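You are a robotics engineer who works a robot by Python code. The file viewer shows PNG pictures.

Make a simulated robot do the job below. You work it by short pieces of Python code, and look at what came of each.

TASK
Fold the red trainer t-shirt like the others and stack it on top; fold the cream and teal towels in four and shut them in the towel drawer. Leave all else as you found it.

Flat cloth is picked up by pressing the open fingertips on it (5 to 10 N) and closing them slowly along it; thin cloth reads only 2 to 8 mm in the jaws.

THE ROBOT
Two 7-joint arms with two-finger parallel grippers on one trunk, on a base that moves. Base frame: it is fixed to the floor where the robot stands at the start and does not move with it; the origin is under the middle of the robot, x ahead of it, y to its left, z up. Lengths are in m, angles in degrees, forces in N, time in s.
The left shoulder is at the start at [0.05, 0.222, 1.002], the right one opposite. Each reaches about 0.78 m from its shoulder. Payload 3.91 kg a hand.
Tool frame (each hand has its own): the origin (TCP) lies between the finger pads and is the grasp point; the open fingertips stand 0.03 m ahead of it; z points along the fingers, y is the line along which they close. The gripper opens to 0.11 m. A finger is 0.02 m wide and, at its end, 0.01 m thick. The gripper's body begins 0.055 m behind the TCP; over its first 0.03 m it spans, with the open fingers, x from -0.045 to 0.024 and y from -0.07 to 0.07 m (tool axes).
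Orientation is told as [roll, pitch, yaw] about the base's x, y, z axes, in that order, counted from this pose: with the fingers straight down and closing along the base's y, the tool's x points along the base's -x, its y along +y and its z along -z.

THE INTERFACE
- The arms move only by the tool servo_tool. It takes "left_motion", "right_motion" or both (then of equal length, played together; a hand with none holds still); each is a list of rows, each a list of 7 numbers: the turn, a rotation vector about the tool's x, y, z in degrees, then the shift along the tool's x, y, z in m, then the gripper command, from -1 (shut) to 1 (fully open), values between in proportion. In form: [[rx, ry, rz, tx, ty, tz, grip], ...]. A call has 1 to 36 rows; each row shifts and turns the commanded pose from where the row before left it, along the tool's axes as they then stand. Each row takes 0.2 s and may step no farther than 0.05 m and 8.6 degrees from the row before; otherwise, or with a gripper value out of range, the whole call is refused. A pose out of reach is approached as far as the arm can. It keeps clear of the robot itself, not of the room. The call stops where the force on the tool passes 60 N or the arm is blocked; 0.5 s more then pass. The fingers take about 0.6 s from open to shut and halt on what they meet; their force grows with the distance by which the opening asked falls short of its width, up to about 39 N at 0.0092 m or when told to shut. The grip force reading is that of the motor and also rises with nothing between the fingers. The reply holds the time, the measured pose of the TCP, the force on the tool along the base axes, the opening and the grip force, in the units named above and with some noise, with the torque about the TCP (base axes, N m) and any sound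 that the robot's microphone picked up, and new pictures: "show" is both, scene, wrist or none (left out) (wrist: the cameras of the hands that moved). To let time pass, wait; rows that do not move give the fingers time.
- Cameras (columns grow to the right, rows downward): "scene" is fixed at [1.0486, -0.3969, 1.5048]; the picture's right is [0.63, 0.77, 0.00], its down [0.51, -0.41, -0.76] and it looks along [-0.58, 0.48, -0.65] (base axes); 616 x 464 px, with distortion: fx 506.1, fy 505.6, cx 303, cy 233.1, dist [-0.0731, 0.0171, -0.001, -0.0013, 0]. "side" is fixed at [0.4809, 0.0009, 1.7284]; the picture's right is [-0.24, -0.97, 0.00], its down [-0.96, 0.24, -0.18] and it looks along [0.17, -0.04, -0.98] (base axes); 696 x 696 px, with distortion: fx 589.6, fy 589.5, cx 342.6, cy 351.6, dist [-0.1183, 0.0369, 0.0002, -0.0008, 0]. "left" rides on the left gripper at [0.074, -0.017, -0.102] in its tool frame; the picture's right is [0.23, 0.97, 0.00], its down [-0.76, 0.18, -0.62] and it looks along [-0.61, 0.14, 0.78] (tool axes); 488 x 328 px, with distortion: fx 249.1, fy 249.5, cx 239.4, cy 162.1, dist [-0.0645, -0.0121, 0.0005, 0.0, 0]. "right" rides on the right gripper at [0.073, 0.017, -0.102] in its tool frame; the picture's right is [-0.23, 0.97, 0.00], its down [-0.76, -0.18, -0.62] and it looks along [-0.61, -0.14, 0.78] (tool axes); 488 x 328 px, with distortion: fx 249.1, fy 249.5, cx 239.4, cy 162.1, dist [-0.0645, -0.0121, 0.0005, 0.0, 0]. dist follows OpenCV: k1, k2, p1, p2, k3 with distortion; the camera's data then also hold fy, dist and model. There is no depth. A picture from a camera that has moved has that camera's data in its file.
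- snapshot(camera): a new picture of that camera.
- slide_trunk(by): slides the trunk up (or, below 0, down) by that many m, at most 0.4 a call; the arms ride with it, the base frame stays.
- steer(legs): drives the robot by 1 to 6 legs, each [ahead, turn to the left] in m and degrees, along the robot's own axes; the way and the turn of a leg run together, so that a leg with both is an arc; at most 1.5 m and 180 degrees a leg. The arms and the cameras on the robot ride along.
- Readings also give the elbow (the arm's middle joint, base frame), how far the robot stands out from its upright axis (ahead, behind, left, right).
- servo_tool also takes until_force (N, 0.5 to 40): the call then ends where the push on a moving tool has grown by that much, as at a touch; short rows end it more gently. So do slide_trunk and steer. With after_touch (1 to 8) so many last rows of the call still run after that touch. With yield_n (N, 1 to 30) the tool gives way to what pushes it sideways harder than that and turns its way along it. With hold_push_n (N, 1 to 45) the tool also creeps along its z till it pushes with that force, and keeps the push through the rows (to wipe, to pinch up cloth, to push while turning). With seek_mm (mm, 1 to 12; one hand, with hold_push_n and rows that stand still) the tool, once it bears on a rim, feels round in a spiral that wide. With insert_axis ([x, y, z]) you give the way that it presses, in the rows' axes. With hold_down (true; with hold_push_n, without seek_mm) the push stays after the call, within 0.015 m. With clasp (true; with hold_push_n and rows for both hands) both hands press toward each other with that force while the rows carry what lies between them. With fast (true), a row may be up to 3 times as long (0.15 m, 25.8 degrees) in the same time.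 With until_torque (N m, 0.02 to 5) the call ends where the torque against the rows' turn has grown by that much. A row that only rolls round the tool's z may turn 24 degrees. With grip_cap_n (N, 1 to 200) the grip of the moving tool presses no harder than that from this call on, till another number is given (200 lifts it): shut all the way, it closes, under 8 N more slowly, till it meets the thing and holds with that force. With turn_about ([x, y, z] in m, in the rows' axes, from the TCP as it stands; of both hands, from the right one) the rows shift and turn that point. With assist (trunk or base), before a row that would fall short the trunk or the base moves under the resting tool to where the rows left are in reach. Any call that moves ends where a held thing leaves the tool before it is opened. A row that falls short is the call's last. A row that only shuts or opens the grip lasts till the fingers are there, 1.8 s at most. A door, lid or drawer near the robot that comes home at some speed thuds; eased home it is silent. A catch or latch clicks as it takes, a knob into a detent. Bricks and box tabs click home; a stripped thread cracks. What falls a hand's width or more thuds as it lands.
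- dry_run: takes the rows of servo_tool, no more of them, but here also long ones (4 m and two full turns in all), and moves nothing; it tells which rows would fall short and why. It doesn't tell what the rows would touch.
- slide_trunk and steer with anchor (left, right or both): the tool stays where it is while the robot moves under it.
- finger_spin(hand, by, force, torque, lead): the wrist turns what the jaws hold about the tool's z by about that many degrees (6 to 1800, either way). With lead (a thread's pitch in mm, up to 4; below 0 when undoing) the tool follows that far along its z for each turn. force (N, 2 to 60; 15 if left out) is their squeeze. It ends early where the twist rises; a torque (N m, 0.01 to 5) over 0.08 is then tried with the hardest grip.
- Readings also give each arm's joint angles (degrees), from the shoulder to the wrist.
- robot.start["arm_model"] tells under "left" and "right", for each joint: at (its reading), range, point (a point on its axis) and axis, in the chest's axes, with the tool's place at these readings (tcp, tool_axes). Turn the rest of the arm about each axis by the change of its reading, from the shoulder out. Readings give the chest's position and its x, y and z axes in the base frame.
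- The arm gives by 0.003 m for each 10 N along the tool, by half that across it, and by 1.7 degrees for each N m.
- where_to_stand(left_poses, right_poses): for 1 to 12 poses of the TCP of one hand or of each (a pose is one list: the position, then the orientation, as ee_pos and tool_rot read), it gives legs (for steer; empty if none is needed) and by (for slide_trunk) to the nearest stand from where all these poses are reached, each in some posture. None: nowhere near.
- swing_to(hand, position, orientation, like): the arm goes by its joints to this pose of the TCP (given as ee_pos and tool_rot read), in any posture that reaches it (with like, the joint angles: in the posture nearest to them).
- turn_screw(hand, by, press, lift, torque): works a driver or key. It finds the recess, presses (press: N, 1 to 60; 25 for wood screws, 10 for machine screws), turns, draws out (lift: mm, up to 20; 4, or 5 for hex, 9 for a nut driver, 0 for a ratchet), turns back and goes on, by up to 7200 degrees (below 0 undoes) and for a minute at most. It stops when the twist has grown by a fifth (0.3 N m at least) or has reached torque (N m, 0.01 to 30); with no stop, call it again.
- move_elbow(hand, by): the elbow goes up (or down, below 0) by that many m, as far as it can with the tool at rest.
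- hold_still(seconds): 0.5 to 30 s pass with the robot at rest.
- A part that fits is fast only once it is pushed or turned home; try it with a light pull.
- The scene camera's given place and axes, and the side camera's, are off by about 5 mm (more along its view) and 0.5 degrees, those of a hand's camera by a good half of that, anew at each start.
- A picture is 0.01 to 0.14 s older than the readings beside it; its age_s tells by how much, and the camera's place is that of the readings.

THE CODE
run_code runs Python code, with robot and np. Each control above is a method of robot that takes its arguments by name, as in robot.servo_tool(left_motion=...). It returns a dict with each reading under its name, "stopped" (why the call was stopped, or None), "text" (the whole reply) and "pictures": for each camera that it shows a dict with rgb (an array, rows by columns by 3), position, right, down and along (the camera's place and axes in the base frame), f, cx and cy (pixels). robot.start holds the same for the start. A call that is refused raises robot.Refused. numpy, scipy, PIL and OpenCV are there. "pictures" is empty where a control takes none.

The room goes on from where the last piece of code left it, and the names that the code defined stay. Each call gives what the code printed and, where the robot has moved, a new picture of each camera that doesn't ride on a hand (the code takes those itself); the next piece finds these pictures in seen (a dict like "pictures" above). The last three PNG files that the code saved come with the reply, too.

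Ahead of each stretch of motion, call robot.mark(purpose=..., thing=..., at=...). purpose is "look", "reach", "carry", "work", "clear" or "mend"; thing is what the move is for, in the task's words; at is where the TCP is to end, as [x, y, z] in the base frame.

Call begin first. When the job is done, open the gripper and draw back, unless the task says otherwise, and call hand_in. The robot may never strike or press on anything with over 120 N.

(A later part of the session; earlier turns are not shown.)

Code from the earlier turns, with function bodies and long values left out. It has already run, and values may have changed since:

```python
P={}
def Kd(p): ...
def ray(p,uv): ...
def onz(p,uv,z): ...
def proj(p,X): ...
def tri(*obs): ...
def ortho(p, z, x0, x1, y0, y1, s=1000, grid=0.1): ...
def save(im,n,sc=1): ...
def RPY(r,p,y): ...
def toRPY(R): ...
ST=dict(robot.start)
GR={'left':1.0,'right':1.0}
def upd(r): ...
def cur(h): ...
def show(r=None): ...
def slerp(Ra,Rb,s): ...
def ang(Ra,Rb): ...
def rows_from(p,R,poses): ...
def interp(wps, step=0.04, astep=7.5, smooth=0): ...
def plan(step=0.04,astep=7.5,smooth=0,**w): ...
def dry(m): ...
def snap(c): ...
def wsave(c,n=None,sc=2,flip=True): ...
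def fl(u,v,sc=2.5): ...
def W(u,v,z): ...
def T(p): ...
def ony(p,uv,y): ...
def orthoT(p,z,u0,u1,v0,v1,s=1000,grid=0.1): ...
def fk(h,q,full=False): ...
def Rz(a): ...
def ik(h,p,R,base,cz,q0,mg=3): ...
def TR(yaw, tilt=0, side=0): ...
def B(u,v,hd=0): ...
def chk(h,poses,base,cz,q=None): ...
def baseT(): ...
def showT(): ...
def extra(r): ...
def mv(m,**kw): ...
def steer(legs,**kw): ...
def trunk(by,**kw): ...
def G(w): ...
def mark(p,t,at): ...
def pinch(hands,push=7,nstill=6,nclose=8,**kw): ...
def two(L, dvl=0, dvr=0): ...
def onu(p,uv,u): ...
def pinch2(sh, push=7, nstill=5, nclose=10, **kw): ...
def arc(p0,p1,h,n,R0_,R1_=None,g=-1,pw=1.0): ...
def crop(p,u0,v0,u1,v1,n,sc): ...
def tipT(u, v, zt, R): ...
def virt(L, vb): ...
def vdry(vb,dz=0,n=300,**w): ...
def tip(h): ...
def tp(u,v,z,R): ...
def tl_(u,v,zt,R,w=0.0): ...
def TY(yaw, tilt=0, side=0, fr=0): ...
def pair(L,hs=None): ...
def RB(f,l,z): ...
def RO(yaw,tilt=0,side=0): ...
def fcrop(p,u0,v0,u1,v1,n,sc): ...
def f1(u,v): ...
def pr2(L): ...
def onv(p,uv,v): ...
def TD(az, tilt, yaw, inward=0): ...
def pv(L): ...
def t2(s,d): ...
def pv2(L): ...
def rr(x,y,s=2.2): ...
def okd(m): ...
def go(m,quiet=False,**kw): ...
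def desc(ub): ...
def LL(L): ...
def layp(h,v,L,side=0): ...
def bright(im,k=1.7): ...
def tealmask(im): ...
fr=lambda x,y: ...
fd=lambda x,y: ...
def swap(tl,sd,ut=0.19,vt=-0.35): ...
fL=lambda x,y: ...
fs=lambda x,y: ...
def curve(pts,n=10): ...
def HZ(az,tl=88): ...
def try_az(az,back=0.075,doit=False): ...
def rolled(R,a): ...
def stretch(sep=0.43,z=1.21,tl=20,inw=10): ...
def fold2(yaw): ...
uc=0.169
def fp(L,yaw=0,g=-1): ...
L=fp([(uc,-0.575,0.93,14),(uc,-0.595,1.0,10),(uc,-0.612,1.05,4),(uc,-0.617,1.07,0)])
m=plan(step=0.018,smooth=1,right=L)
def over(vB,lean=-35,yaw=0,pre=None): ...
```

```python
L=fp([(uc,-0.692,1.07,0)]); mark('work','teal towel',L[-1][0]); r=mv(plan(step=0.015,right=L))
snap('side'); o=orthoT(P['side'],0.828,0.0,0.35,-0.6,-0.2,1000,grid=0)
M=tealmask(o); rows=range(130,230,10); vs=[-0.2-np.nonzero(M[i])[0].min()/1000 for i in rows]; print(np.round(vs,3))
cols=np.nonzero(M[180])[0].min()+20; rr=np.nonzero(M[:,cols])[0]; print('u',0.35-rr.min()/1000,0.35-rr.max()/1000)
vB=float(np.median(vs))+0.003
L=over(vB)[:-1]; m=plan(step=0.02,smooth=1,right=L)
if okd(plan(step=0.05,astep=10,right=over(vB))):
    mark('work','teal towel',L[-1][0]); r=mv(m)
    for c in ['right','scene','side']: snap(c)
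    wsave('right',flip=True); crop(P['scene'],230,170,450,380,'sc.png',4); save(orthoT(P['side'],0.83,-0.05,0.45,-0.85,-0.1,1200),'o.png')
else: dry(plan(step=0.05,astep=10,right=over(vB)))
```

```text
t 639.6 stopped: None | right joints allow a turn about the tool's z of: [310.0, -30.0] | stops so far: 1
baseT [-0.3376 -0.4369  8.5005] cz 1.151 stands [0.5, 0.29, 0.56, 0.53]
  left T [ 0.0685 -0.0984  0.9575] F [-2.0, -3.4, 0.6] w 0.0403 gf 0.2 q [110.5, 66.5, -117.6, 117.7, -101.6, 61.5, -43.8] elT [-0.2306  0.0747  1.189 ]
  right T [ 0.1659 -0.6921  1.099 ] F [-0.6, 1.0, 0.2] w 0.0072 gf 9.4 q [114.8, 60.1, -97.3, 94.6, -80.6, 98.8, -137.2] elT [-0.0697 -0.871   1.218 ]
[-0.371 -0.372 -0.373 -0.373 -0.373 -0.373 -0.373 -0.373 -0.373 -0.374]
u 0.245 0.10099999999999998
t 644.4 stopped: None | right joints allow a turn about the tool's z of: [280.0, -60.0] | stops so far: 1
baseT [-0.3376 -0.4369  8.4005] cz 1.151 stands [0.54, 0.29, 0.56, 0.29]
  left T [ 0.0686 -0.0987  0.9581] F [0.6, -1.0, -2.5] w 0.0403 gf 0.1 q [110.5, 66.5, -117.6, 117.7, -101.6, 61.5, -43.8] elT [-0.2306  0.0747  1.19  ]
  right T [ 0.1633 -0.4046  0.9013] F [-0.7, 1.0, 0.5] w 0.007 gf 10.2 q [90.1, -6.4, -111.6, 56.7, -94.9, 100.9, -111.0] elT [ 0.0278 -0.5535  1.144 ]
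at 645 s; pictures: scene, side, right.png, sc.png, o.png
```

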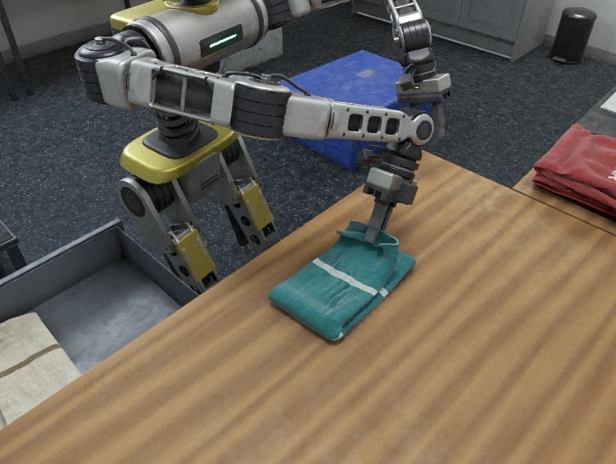

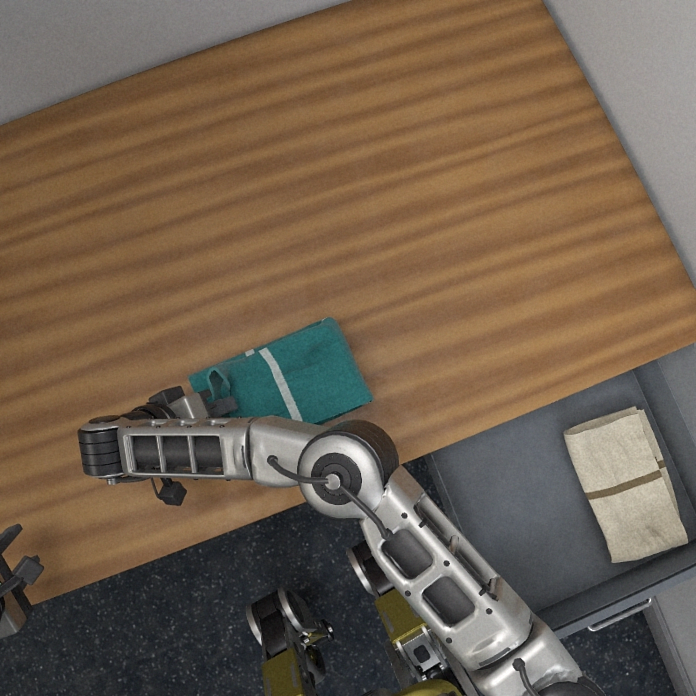

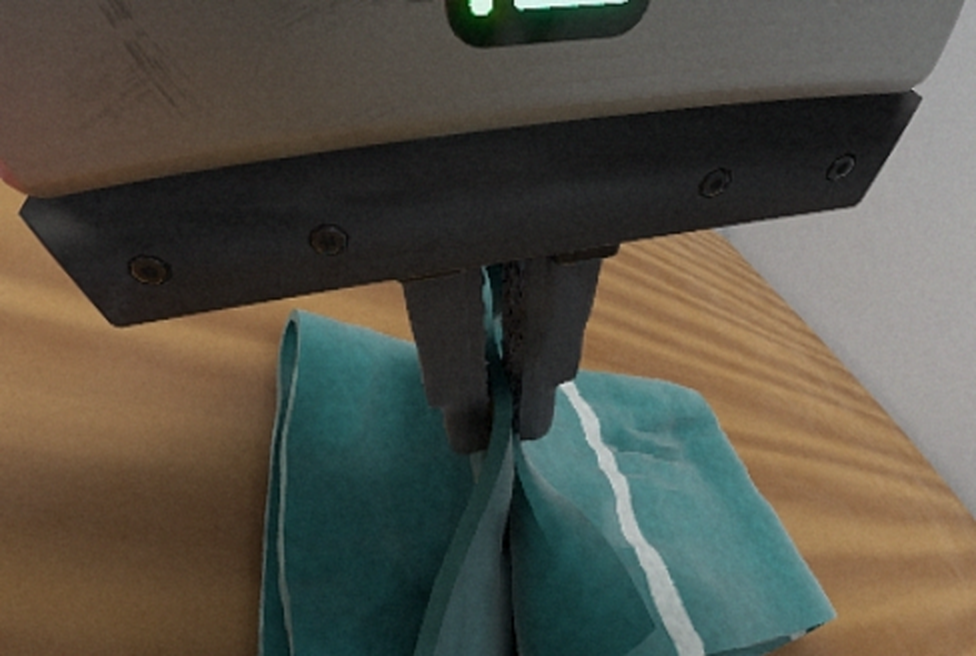

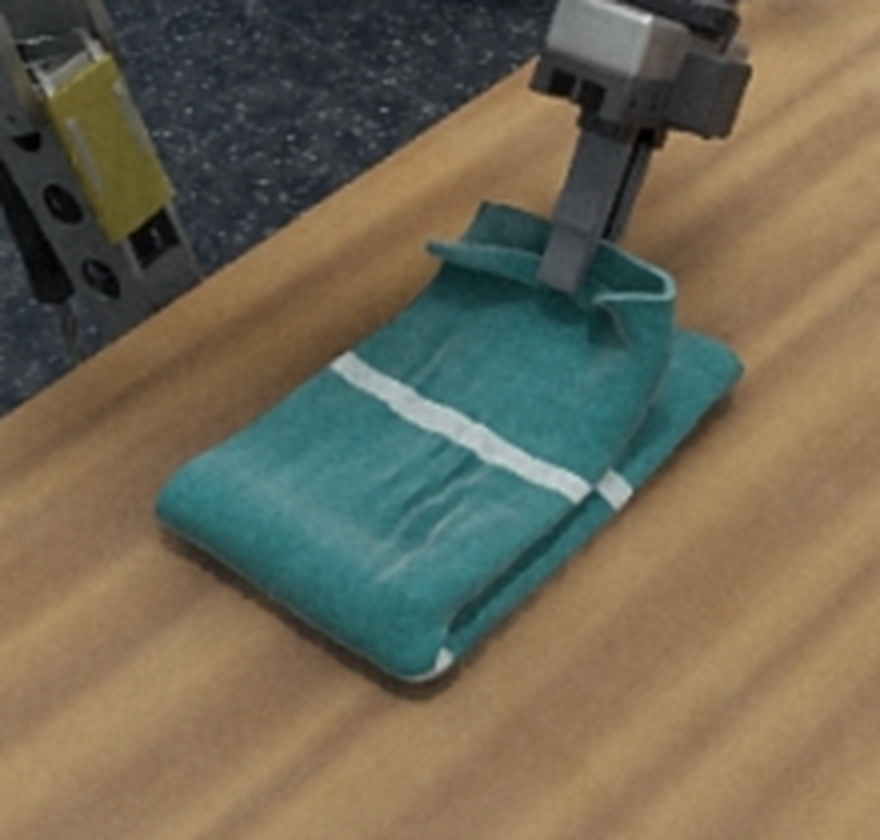

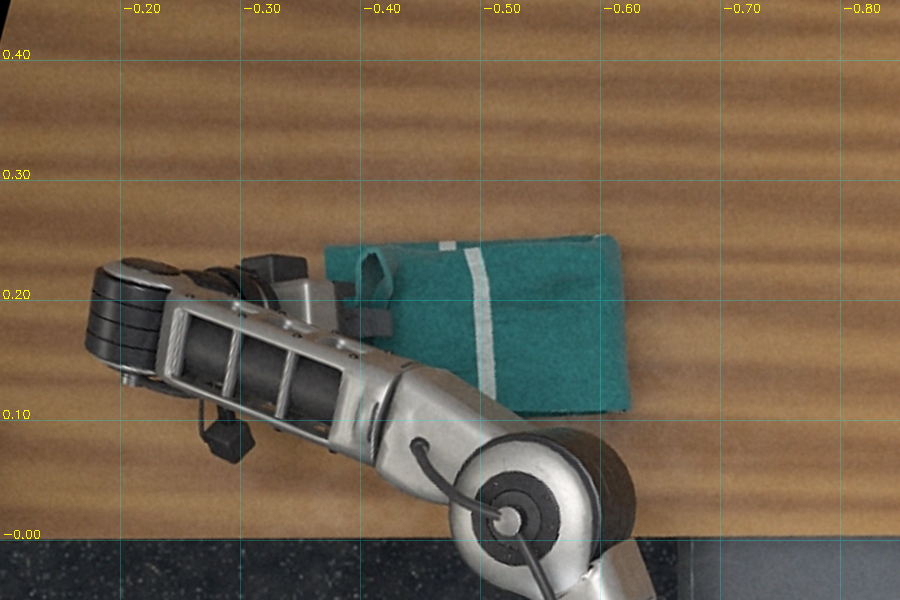

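```python
L=fp([(0.169,-0.402,0.880,-34),(0.170,-0.394,0.867,-35),(0.170,-0.392,0.853,-35)]); m=plan(step=0.01,right=L)
if okd(m):
    mark('work','teal towel',L[-1][0]); r=mv(m)
    for c in ['right','scene','side']: snap(c)
    wsave('right',flip=True); crop(P['scene'],250,190,440,360,'sc.png',5); save(orthoT(P['side'],0.832,0.0,0.35,-0.7,-0.25,2000),'o.png')
else: dry(m)
```

```text
t 646.6 stopped: None | right joints allow a turn about the tool's z of: [290.0, -50.0] | stops so far: 1
baseT [-0.3376 -0.4369  8.5005] cz 1.151 stands [0.55, 0.29, 0.56, 0.29]
  left T [ 0.0685 -0.0986  0.958 ] F [-0.9, -1.2, -1.6] w 0.0403 gf 0.1 q [110.5, 66.5, -117.6, 117.7, -101.6, 61.5, -43.8] elT [-0.2306  0.0747  1.19  ]
  right T [ 0.1675 -0.3743  0.8773] F [-0.1, 0.9, 0.9] w 0.007 gf 9.7 q [84.2, -17.8, -114.3, 37.1, -96.5, 100.8, -118.7] elT [ 0.0021 -0.5     1.115 ]
at 647 s; pictures: scene, side, right.png, sc.png, o.png
```

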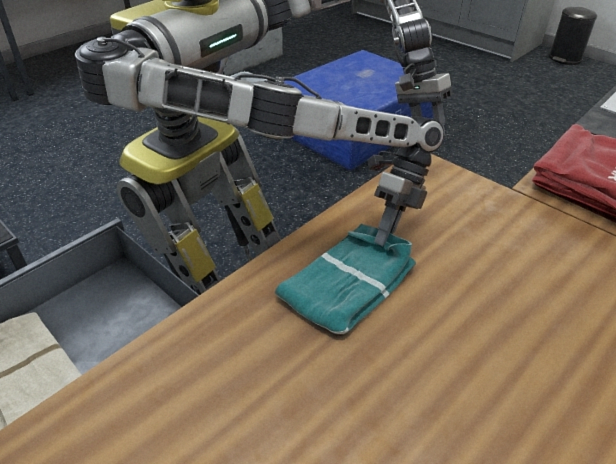

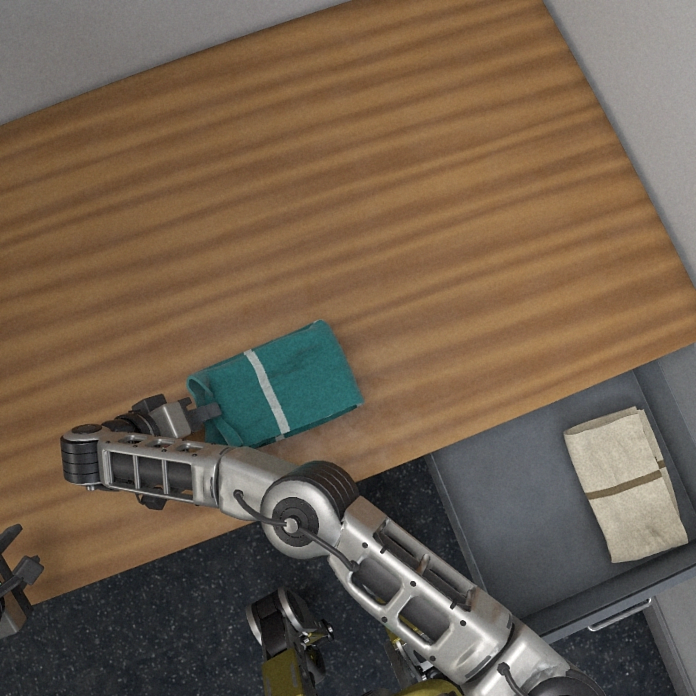

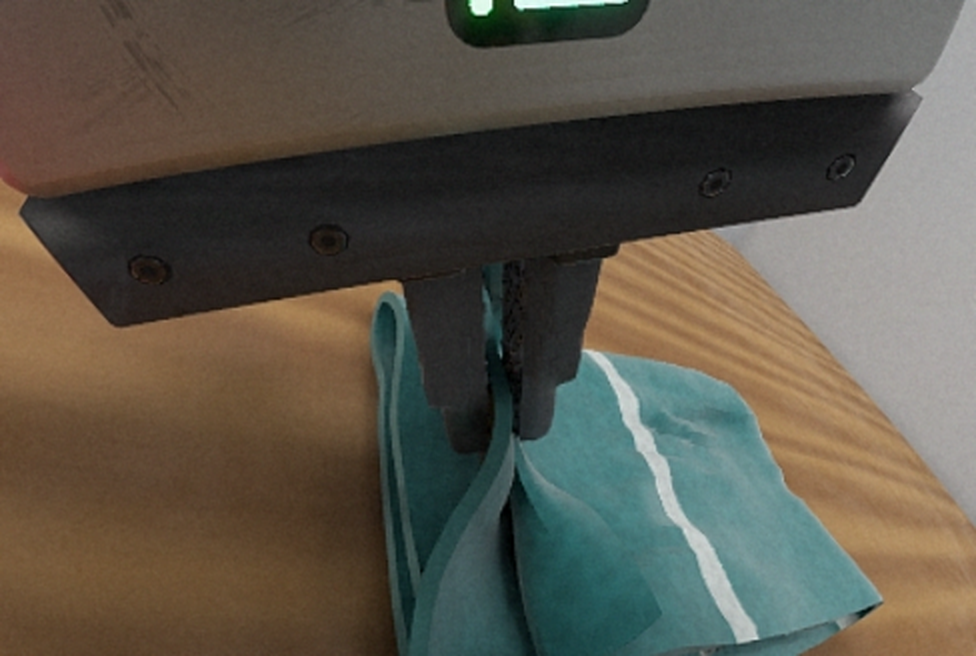

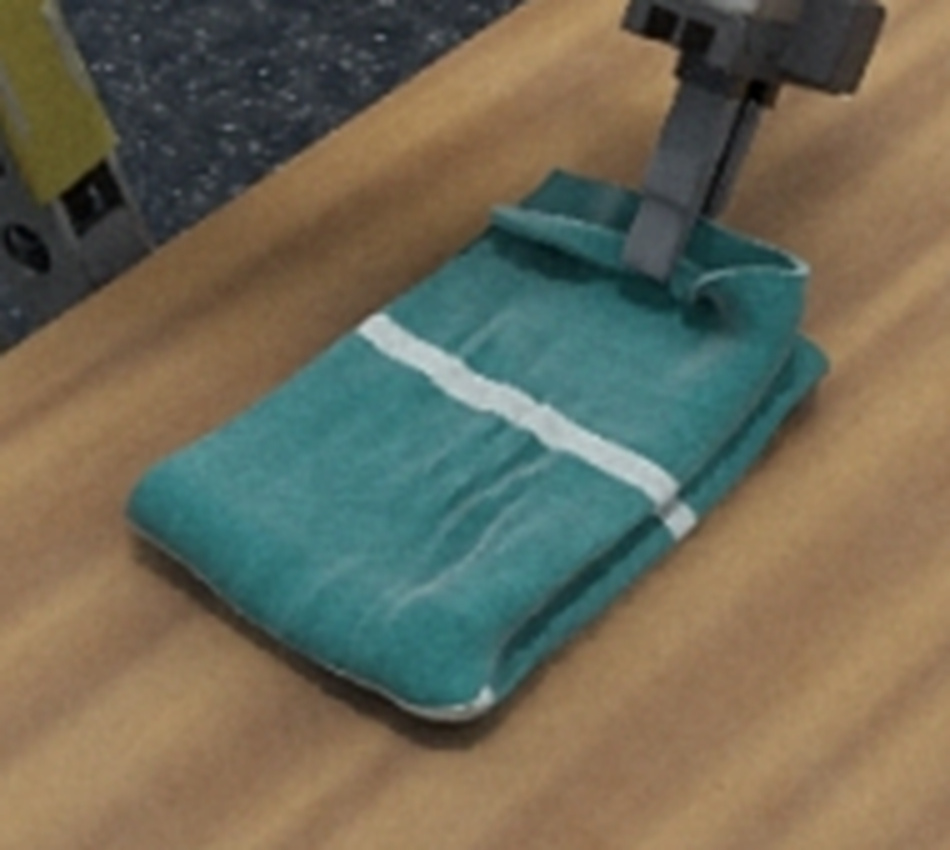

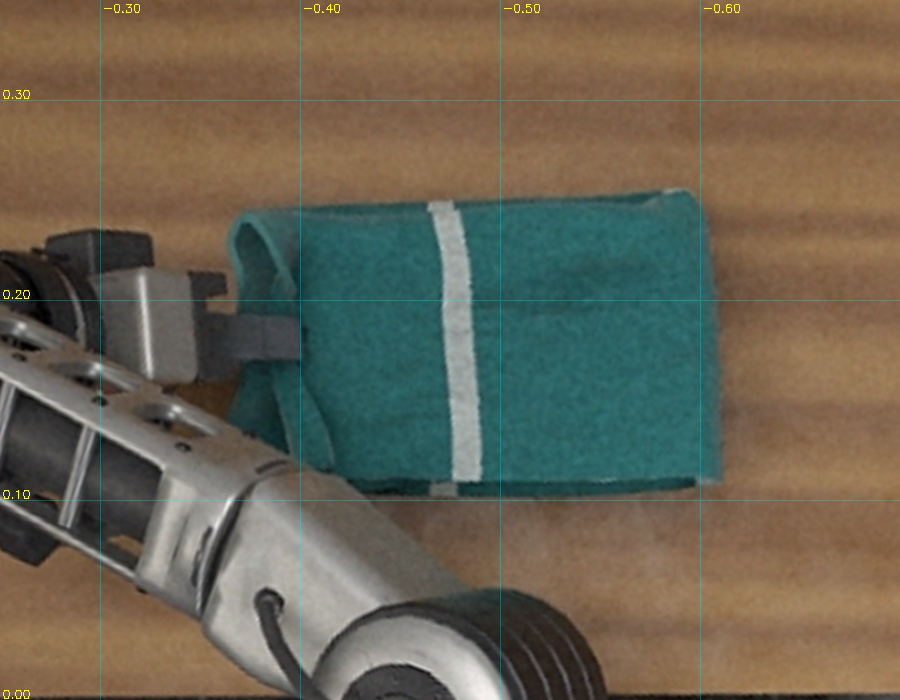

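```python
g=G(0.026)
L=fp([(0.170,-0.392,0.853,-33,G(0.016)),(0.170,-0.391,0.853,-30,g),(0.169,-0.388,0.852,-26,g),(0.167,-0.366,0.849,-18,g),(0.165,-0.342,0.850,-12,g),(0.163,-0.328,0.875,-8,g),(0.16,-0.34,0.93,-2,g)])
m=plan(step=0.012,right=L)
L2=[(tp(0.15,-0.48,0.99,TR(-25,10,8)),TR(-25,10,8),G(0.03)),(tp(0.14,-0.70,0.99,TR(-70,15,15)),TR(-70,15,15),G(0.03))]
if okd(plan(step=0.03,right=L+L2)):
    mark('clear','teal towel',L[-1][0]); r=mv(m)
    if not r['stopped']:
        mark('clear','teal towel',L2[-1][0]); r=mv(plan(step=0.04,smooth=1,right=L2))
    for c in ['scene','side']: snap(c)
    crop(P['scene'],250,190,440,360,'sc.png',5); save(orthoT(P['side'],0.835,0.0,0.35,-0.7,-0.25,2000),'o.png')
else: dry(plan(step=0.03,right=L+L2))
```

```text
t 650.0 stopped: None | right joints allow a turn about the tool's z of: [280.0, -60.0] | stops so far: 1
baseT [-0.3376 -0.4369  8.5005] cz 1.151 stands [0.54, 0.29, 0.56, 0.29]
  left T [ 0.0685 -0.0985  0.958 ] F [-0.8, -2.1, -0.3] w 0.0403 gf 0.0 q [110.5, 66.6, -117.6, 117.7, -101.6, 61.5, -43.8] elT [-0.2306  0.0747  1.19  ]
  right T [ 0.1574 -0.3394  0.9598] F [-0.1, 0.1, 0.2] w 0.026 gf 0.0 q [94.2, 3.6, -97.0, 69.8, -90.1, 85.6, -105.5] elT [ 0.0388 -0.6032  1.171 ]
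t 652.6 stopped: None | right joints allow a turn about the tool's z of: [240.0, -100.0] | stops so far: 1
baseT [-0.3376 -0.4369  8.5005] cz 1.1511 stands [0.49, 0.29, 0.56, 0.57]
  left T [ 0.0685 -0.0985  0.958 ] F [-1.7, -1.6, 0.4] w 0.0403 gf 0.1 q [110.5, 66.6, -117.6, 117.7, -101.6, 61.5, -43.8] elT [-0.2306  0.0747  1.19  ]
  right T [ 0.1323 -0.7081  1.0183] F [0.0, 2.0, 0.0] w 0.0291 gf 0.1 q [99.2, 81.1, -91.4, 112.6, -84.0, 75.2, -68.2] elT [-0.1489 -0.9258  1.161 ]
at 653 s; pictures: scene, side, sc.png, o.png
```

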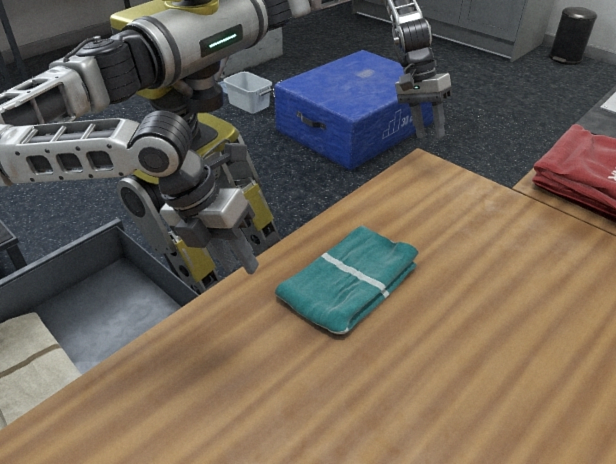

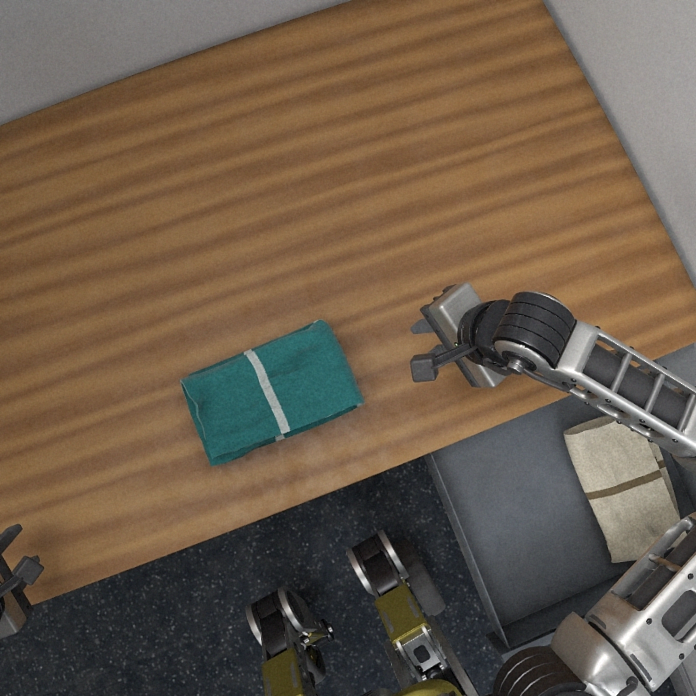

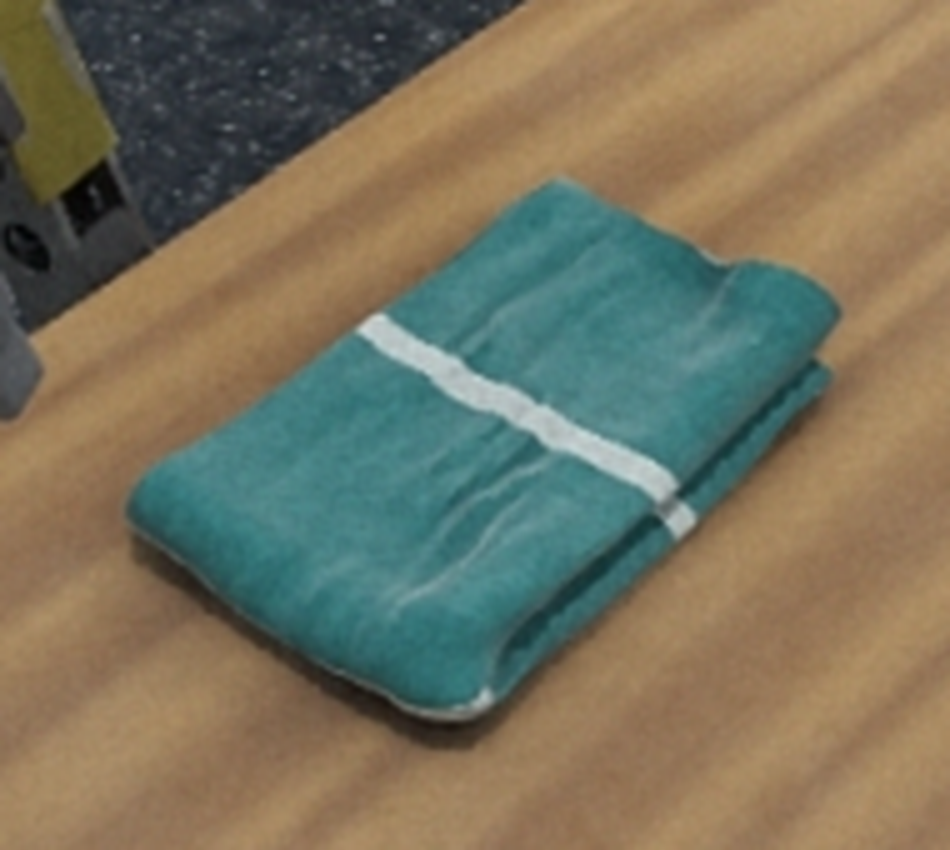

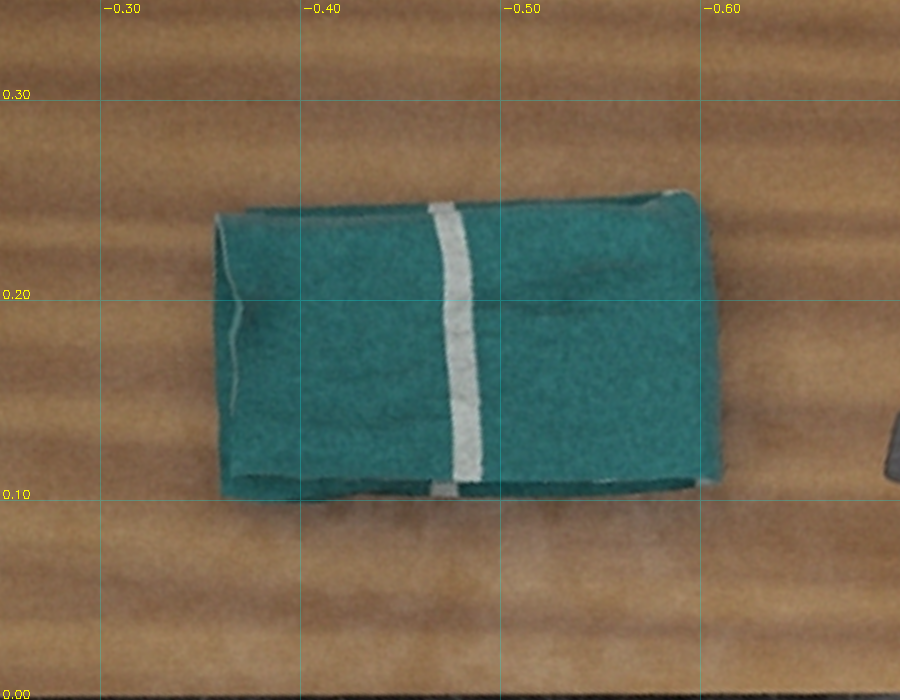

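```python
up=0.171; w0=0.066; vin=-0.409; tl_p=3
def pick_pose(w,th,zc,vin=vin):
    R=TR(0,tl_p,-th); c=np.radians(th)
    return (tp(up,vin+w/2*np.cos(c),zc-w/2*np.sin(c),R),R,G(w))
A=[(tp(0.13,-0.24,0.93,TR(45,12,-5)),TR(45,12,-5),G(0.055)),pick_pose(w0,7,0.885),pick_pose(w0,7,0.845)]
lift=[(tp(up,v,z,TR(y,t,s)),TR(y,t,s),-1) for v,z,y,t,s in [(-0.405,0.83,0,3,-13),(-0.42,0.90,0,4,-13),(-0.47,1.0,0,8,-8),(-0.50,1.09,10,12,-5)]]
print(robot.dry_run(**plan(step=0.06,astep=15,left=A+lift))['text'][:400])
m=plan(step=0.03,smooth=1,left=A)
if okd(m):
    mark('reach','teal towel',A[-1][0]); r=mv(m)
    snap('left'); wsave('left',flip=True)
```

```text
every row is in reach
t 656.3 stopped: None | left joints allow a turn about the tool's z of: [40.0, -310.0] | stops so far: 1
baseT [-0.3376 -0.4369  8.5005] cz 1.1524 stands [0.56, 0.29, 0.31, 0.57]
  left T [ 0.169  -0.373   0.8705] F [-0.8, -0.1, 1.0] w 0.0661 gf 0.0 q [89.1, 7.0, -108.1, 67.6, -81.2, 65.6, -129.4] elT [-0.0281 -0.1467  1.142 ]
  right T [ 0.1325 -0.7076  1.0183] F [-0.3, 1.0, 1.4] w 0.0291 gf 0.1 q [99.1, 81.0, -91.5, 112.6, -84.2, 75.1, -68.2] elT [-0.1478 -0.9249  1.162 ]
at 656 s; pictures: scene, side, left.png
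```

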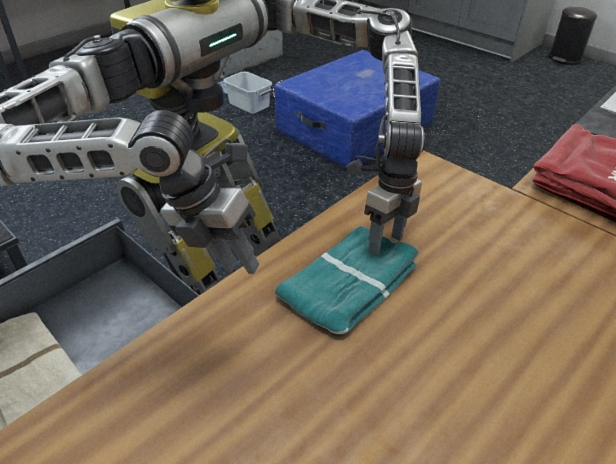

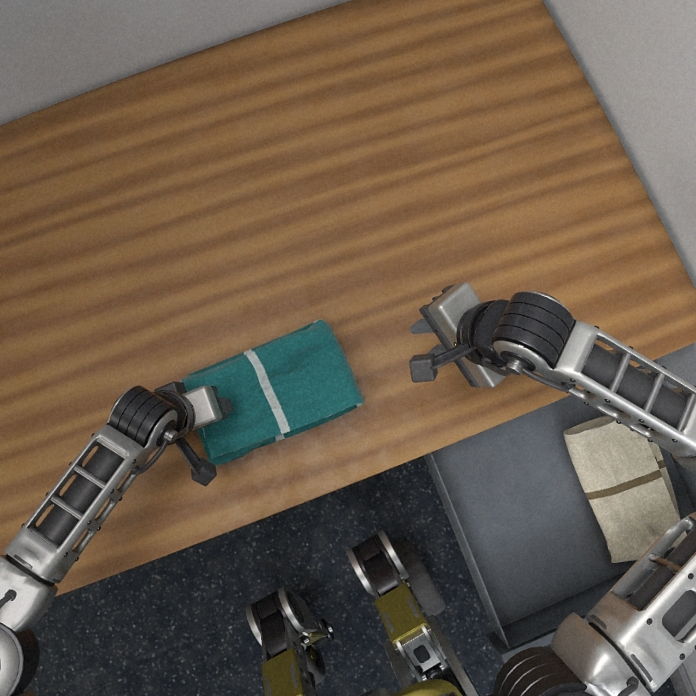

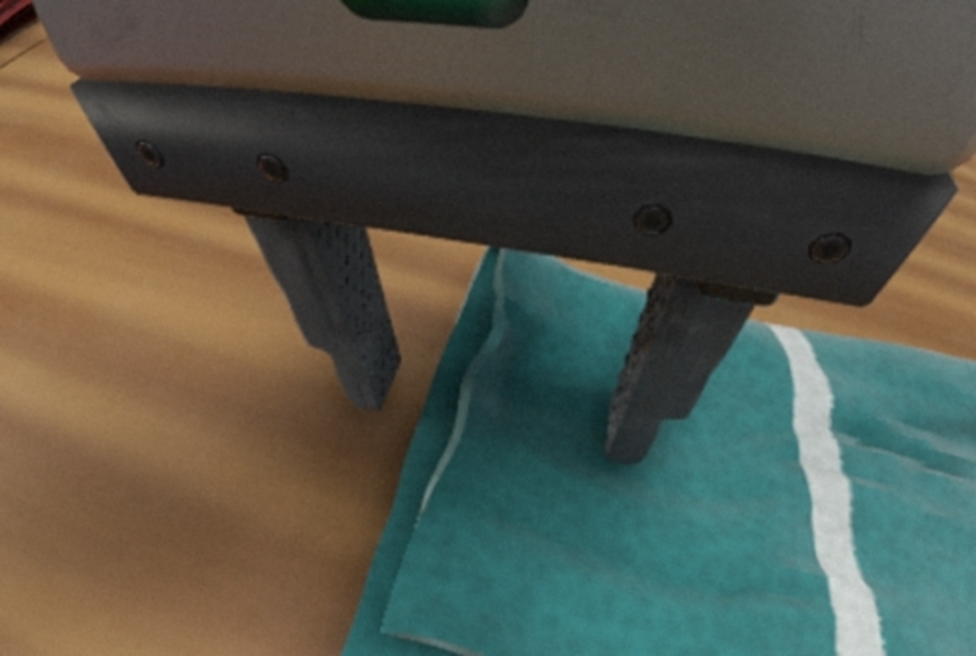

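```python
def corners(h):
    p,R=cur(h); w=ST[h+'_width']; t=p+0.03*R[:,2]; out={}
    for n,y in [('+y out',w/2+0.01),('+y in',w/2),('-y in',-w/2),('-y out',-w/2-0.01)]:
        out[n]=np.round(T(t+y*R[:,1])-[0,0,0.01*abs(R[2,0])],4)
    return out
mark('work','teal towel',cur('left')[0]-[0,0,0.013])
r=mv({'left_motion':[[0,0,0,0,0,0,GR['left']]]*8},hold_push_n=8)
print(corners('left'),ST['left_mean force'] if 'left_mean force' in r else '',ST['left_wrist_torque'])
snap('left'); wsave('left',flip=True)
```

```text
t 658.3 stopped: None | left joints allow a turn about the tool's z of: [40.0, -310.0] | stops so far: 1
baseT [-0.3376 -0.4369  8.5005] cz 1.1525 stands [0.56, 0.29, 0.31, 0.57]
  left T [ 0.1697 -0.3738  0.8592] F [-1.8, 0.5, 5.6] w 0.0661 gf 0.0 q [87.8, 6.5, -108.5, 66.4, -81.8, 64.6, -129.9] elT [-0.0275 -0.1498  1.135 ]
  right T [ 0.1324 -0.7075  1.0184] F [-0.2, 0.9, 1.5] w 0.0291 gf 0.2 q [99.1, 81.0, -91.5, 112.6, -84.2, 75.1, -68.2] elT [-0.1478 -0.9249  1.162 ]
{'+y out': array([ 0.1712, -0.3348,  0.8236]), '+y in': array([ 0.1712, -0.3447,  0.8248]), '-y in': array([ 0.1712, -0.4103,  0.8331]), '-y out': array([ 0.1712, -0.4202,  0.8344])} [-1.64, -0.25, 2.4] [0.22, -0.2, 0.09]
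at 658 s; pictures: scene, side, left.png
```

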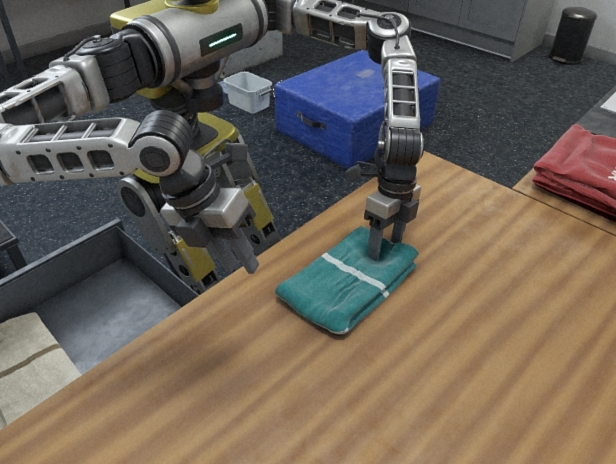

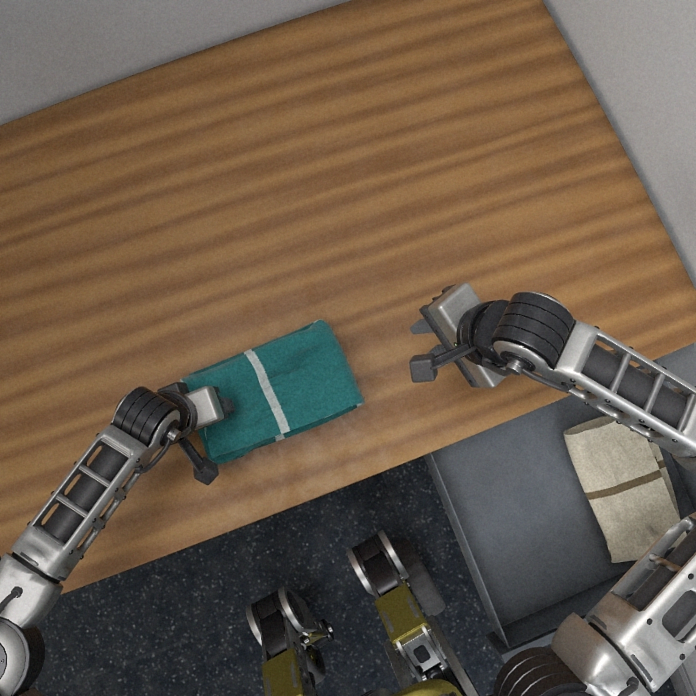

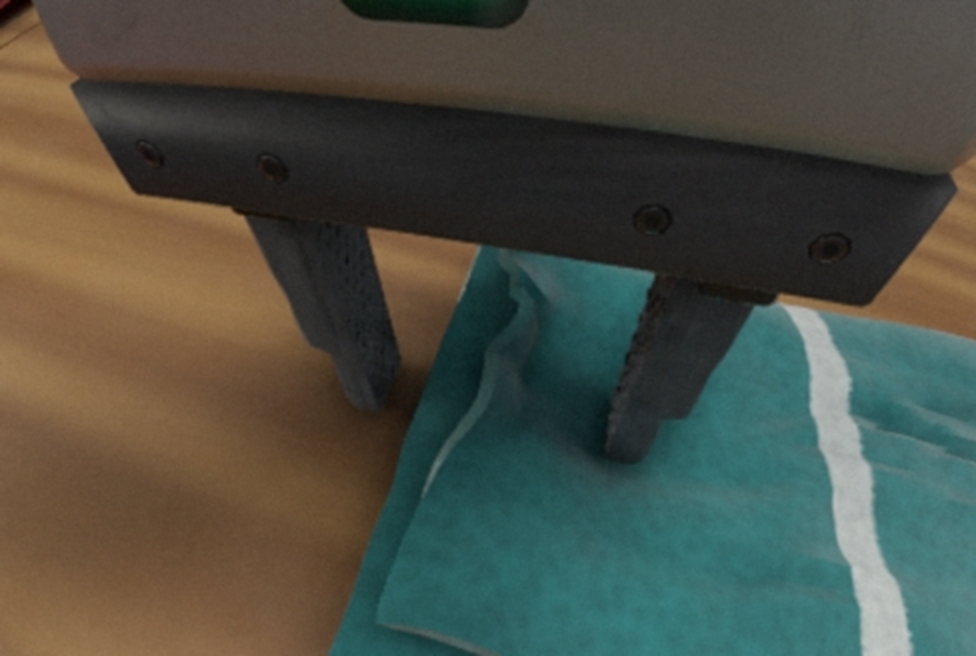

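```python
vin=-0.4103; n=14; L=[]
for i in range(1,n+1):
    wc=0.066*(1-i/n); w=max(wc,0.012); dz=0.0095-0.0012*min(i/4,1)
    th=min(17,np.degrees(np.arcsin(min(0.9,dz/(w+0.01)))))
    zc=0.8336-0.0018*min(i/4,1)
    p_,R_,_=pick_pose(w,th,zc,vin); L.append((p_,R_,G(wc)))
L+= [(L[-1][0],L[-1][1],-1)]*3
m={'left_motion':[[0,0,0,0,0,0,GR['left']]]*2+rows_from(*cur('left'),L)}
mark('work','teal towel',L[-1][0])
r=mv(m,hold_push_n=8)
print(corners('left'))
for c in ['left','scene']: snap(c)
wsave('left',flip=True); crop(P['scene'],270,180,450,350,'sc.png',5)
```

```text
t 662.5 stopped: None | left joints allow a turn about the tool's z of: [40.0, -320.0] | stops so far: 1
baseT [-0.3376 -0.4369  8.5005] cz 1.1524 stands [0.55, 0.29, 0.32, 0.57]
  left T [ 0.1703 -0.3962  0.8596] F [-1.3, 1.5, 8.4] w 0.0087 gf 33.6 q [84.7, 8.4, -104.4, 67.0, -79.7, 59.2, -132.7] elT [-0.0313 -0.1402  1.12  ]
  right T [ 0.1321 -0.7075  1.0186] F [-0.1, 0.9, 0.9] w 0.0291 gf 0.0 q [99.1, 81.0, -91.5, 112.6, -84.2, 75.1, -68.2] elT [-0.1478 -0.9249  1.162 ]
{'+y out': array([ 0.172 , -0.3911,  0.8262]), '+y in': array([ 0.172 , -0.4006,  0.8291]), '-y in': array([ 0.172 , -0.409 ,  0.8316]), '-y out': array([ 0.172 , -0.4185,  0.8345])}
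at 663 s; pictures: scene, side, left.png, sc.png
```

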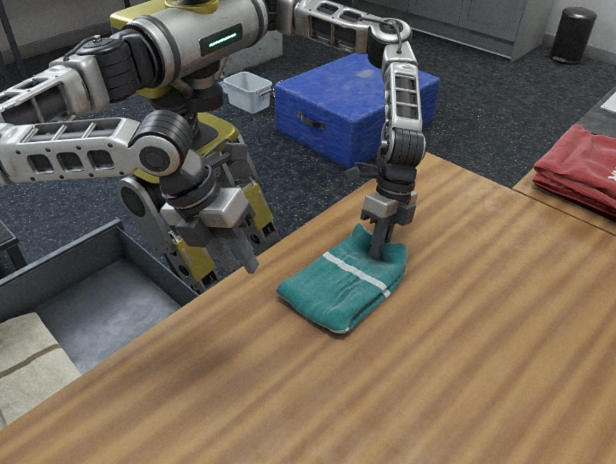

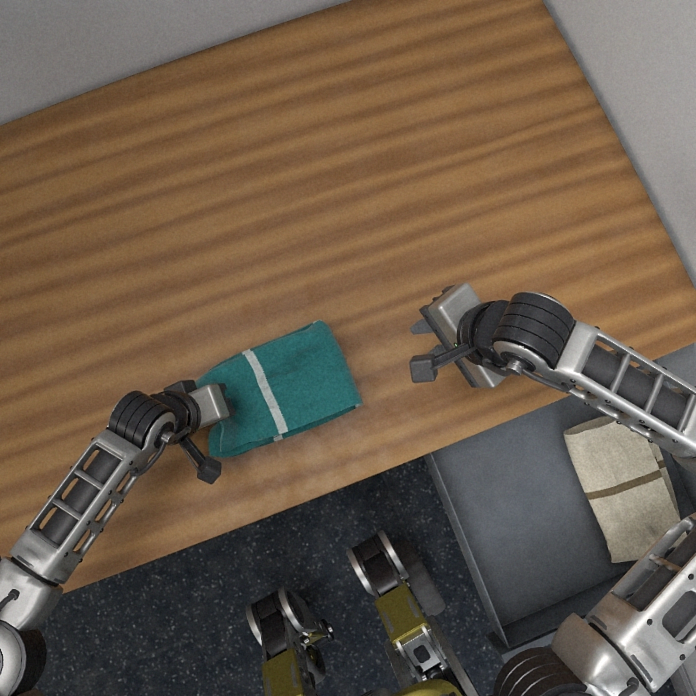

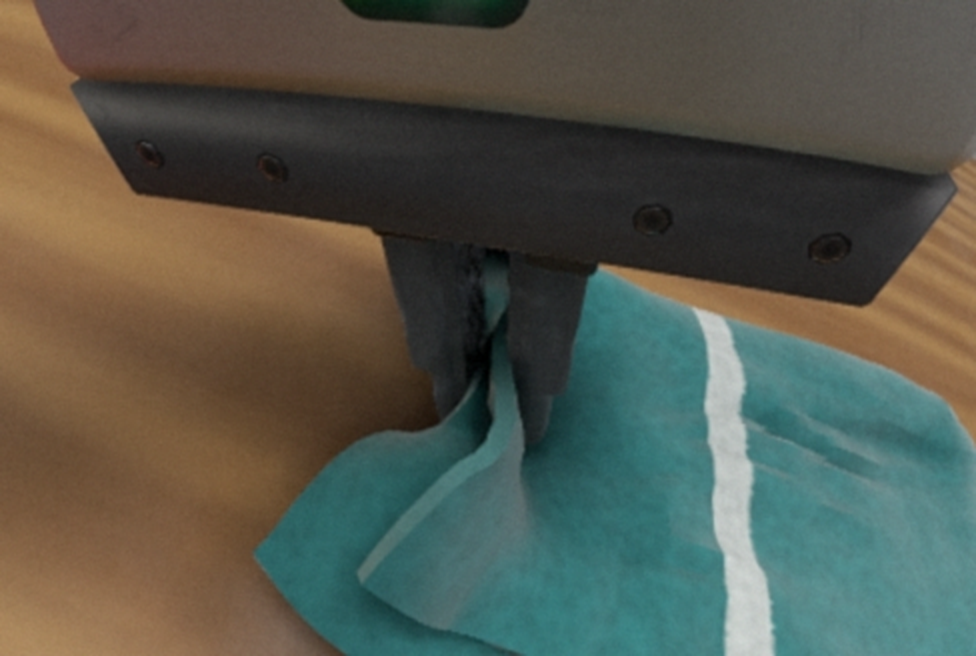

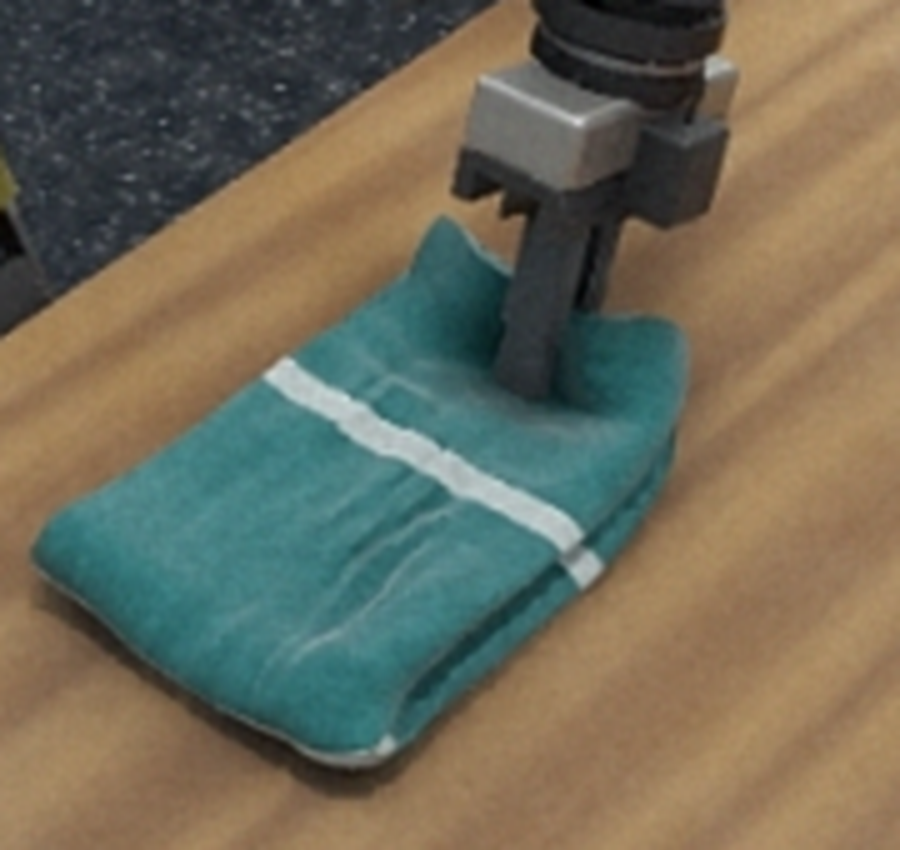

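```python
def lp(L): return [(tp(up,v,z,TR(y,t,s)),TR(y,t,s),-1) for v,z,y,t,s in L]
L=lp([(-0.405,0.845,0,3,-17),(-0.412,0.875,0,3,-19),(-0.422,0.905,0,4,-20)])
m=plan(step=0.012,left=L); m['left_motion']=[[0,0,0,0,0,0,-1]]*2+m['left_motion']
mark('carry','teal towel',L[-1][0]); r=mv(m)
for c in ['left','scene','right']: snap(c)
wsave('left',flip=True); crop(P['scene'],270,160,450,350,'sc.png',5); wsave('right',flip=False)
```

```text
t 665.1 stopped: None | left joints allow a turn about the tool's z of: [40.0, -330.0] | stops so far: 1
baseT [-0.3376 -0.4369  8.5005] cz 1.1525 stands [0.55, 0.29, 0.32, 0.57]
  left T [ 0.1687 -0.412   0.9298] F [-0.4, -0.3, 0.4] w 0.008 gf 30.3 q [90.6, 9.9, -99.8, 71.6, -76.6, 63.2, -129.2] elT [-0.0315 -0.1332  1.152 ]
  right T [ 0.1326 -0.7076  1.0183] F [-0.3, 0.9, 0.5] w 0.0291 gf 0.0 q [99.1, 81.0, -91.5, 112.6, -84.2, 75.2, -68.2] elT [-0.1478 -0.9249  1.162 ]
at 666 s; pictures: scene, side, left.png, sc.png, right.png
```

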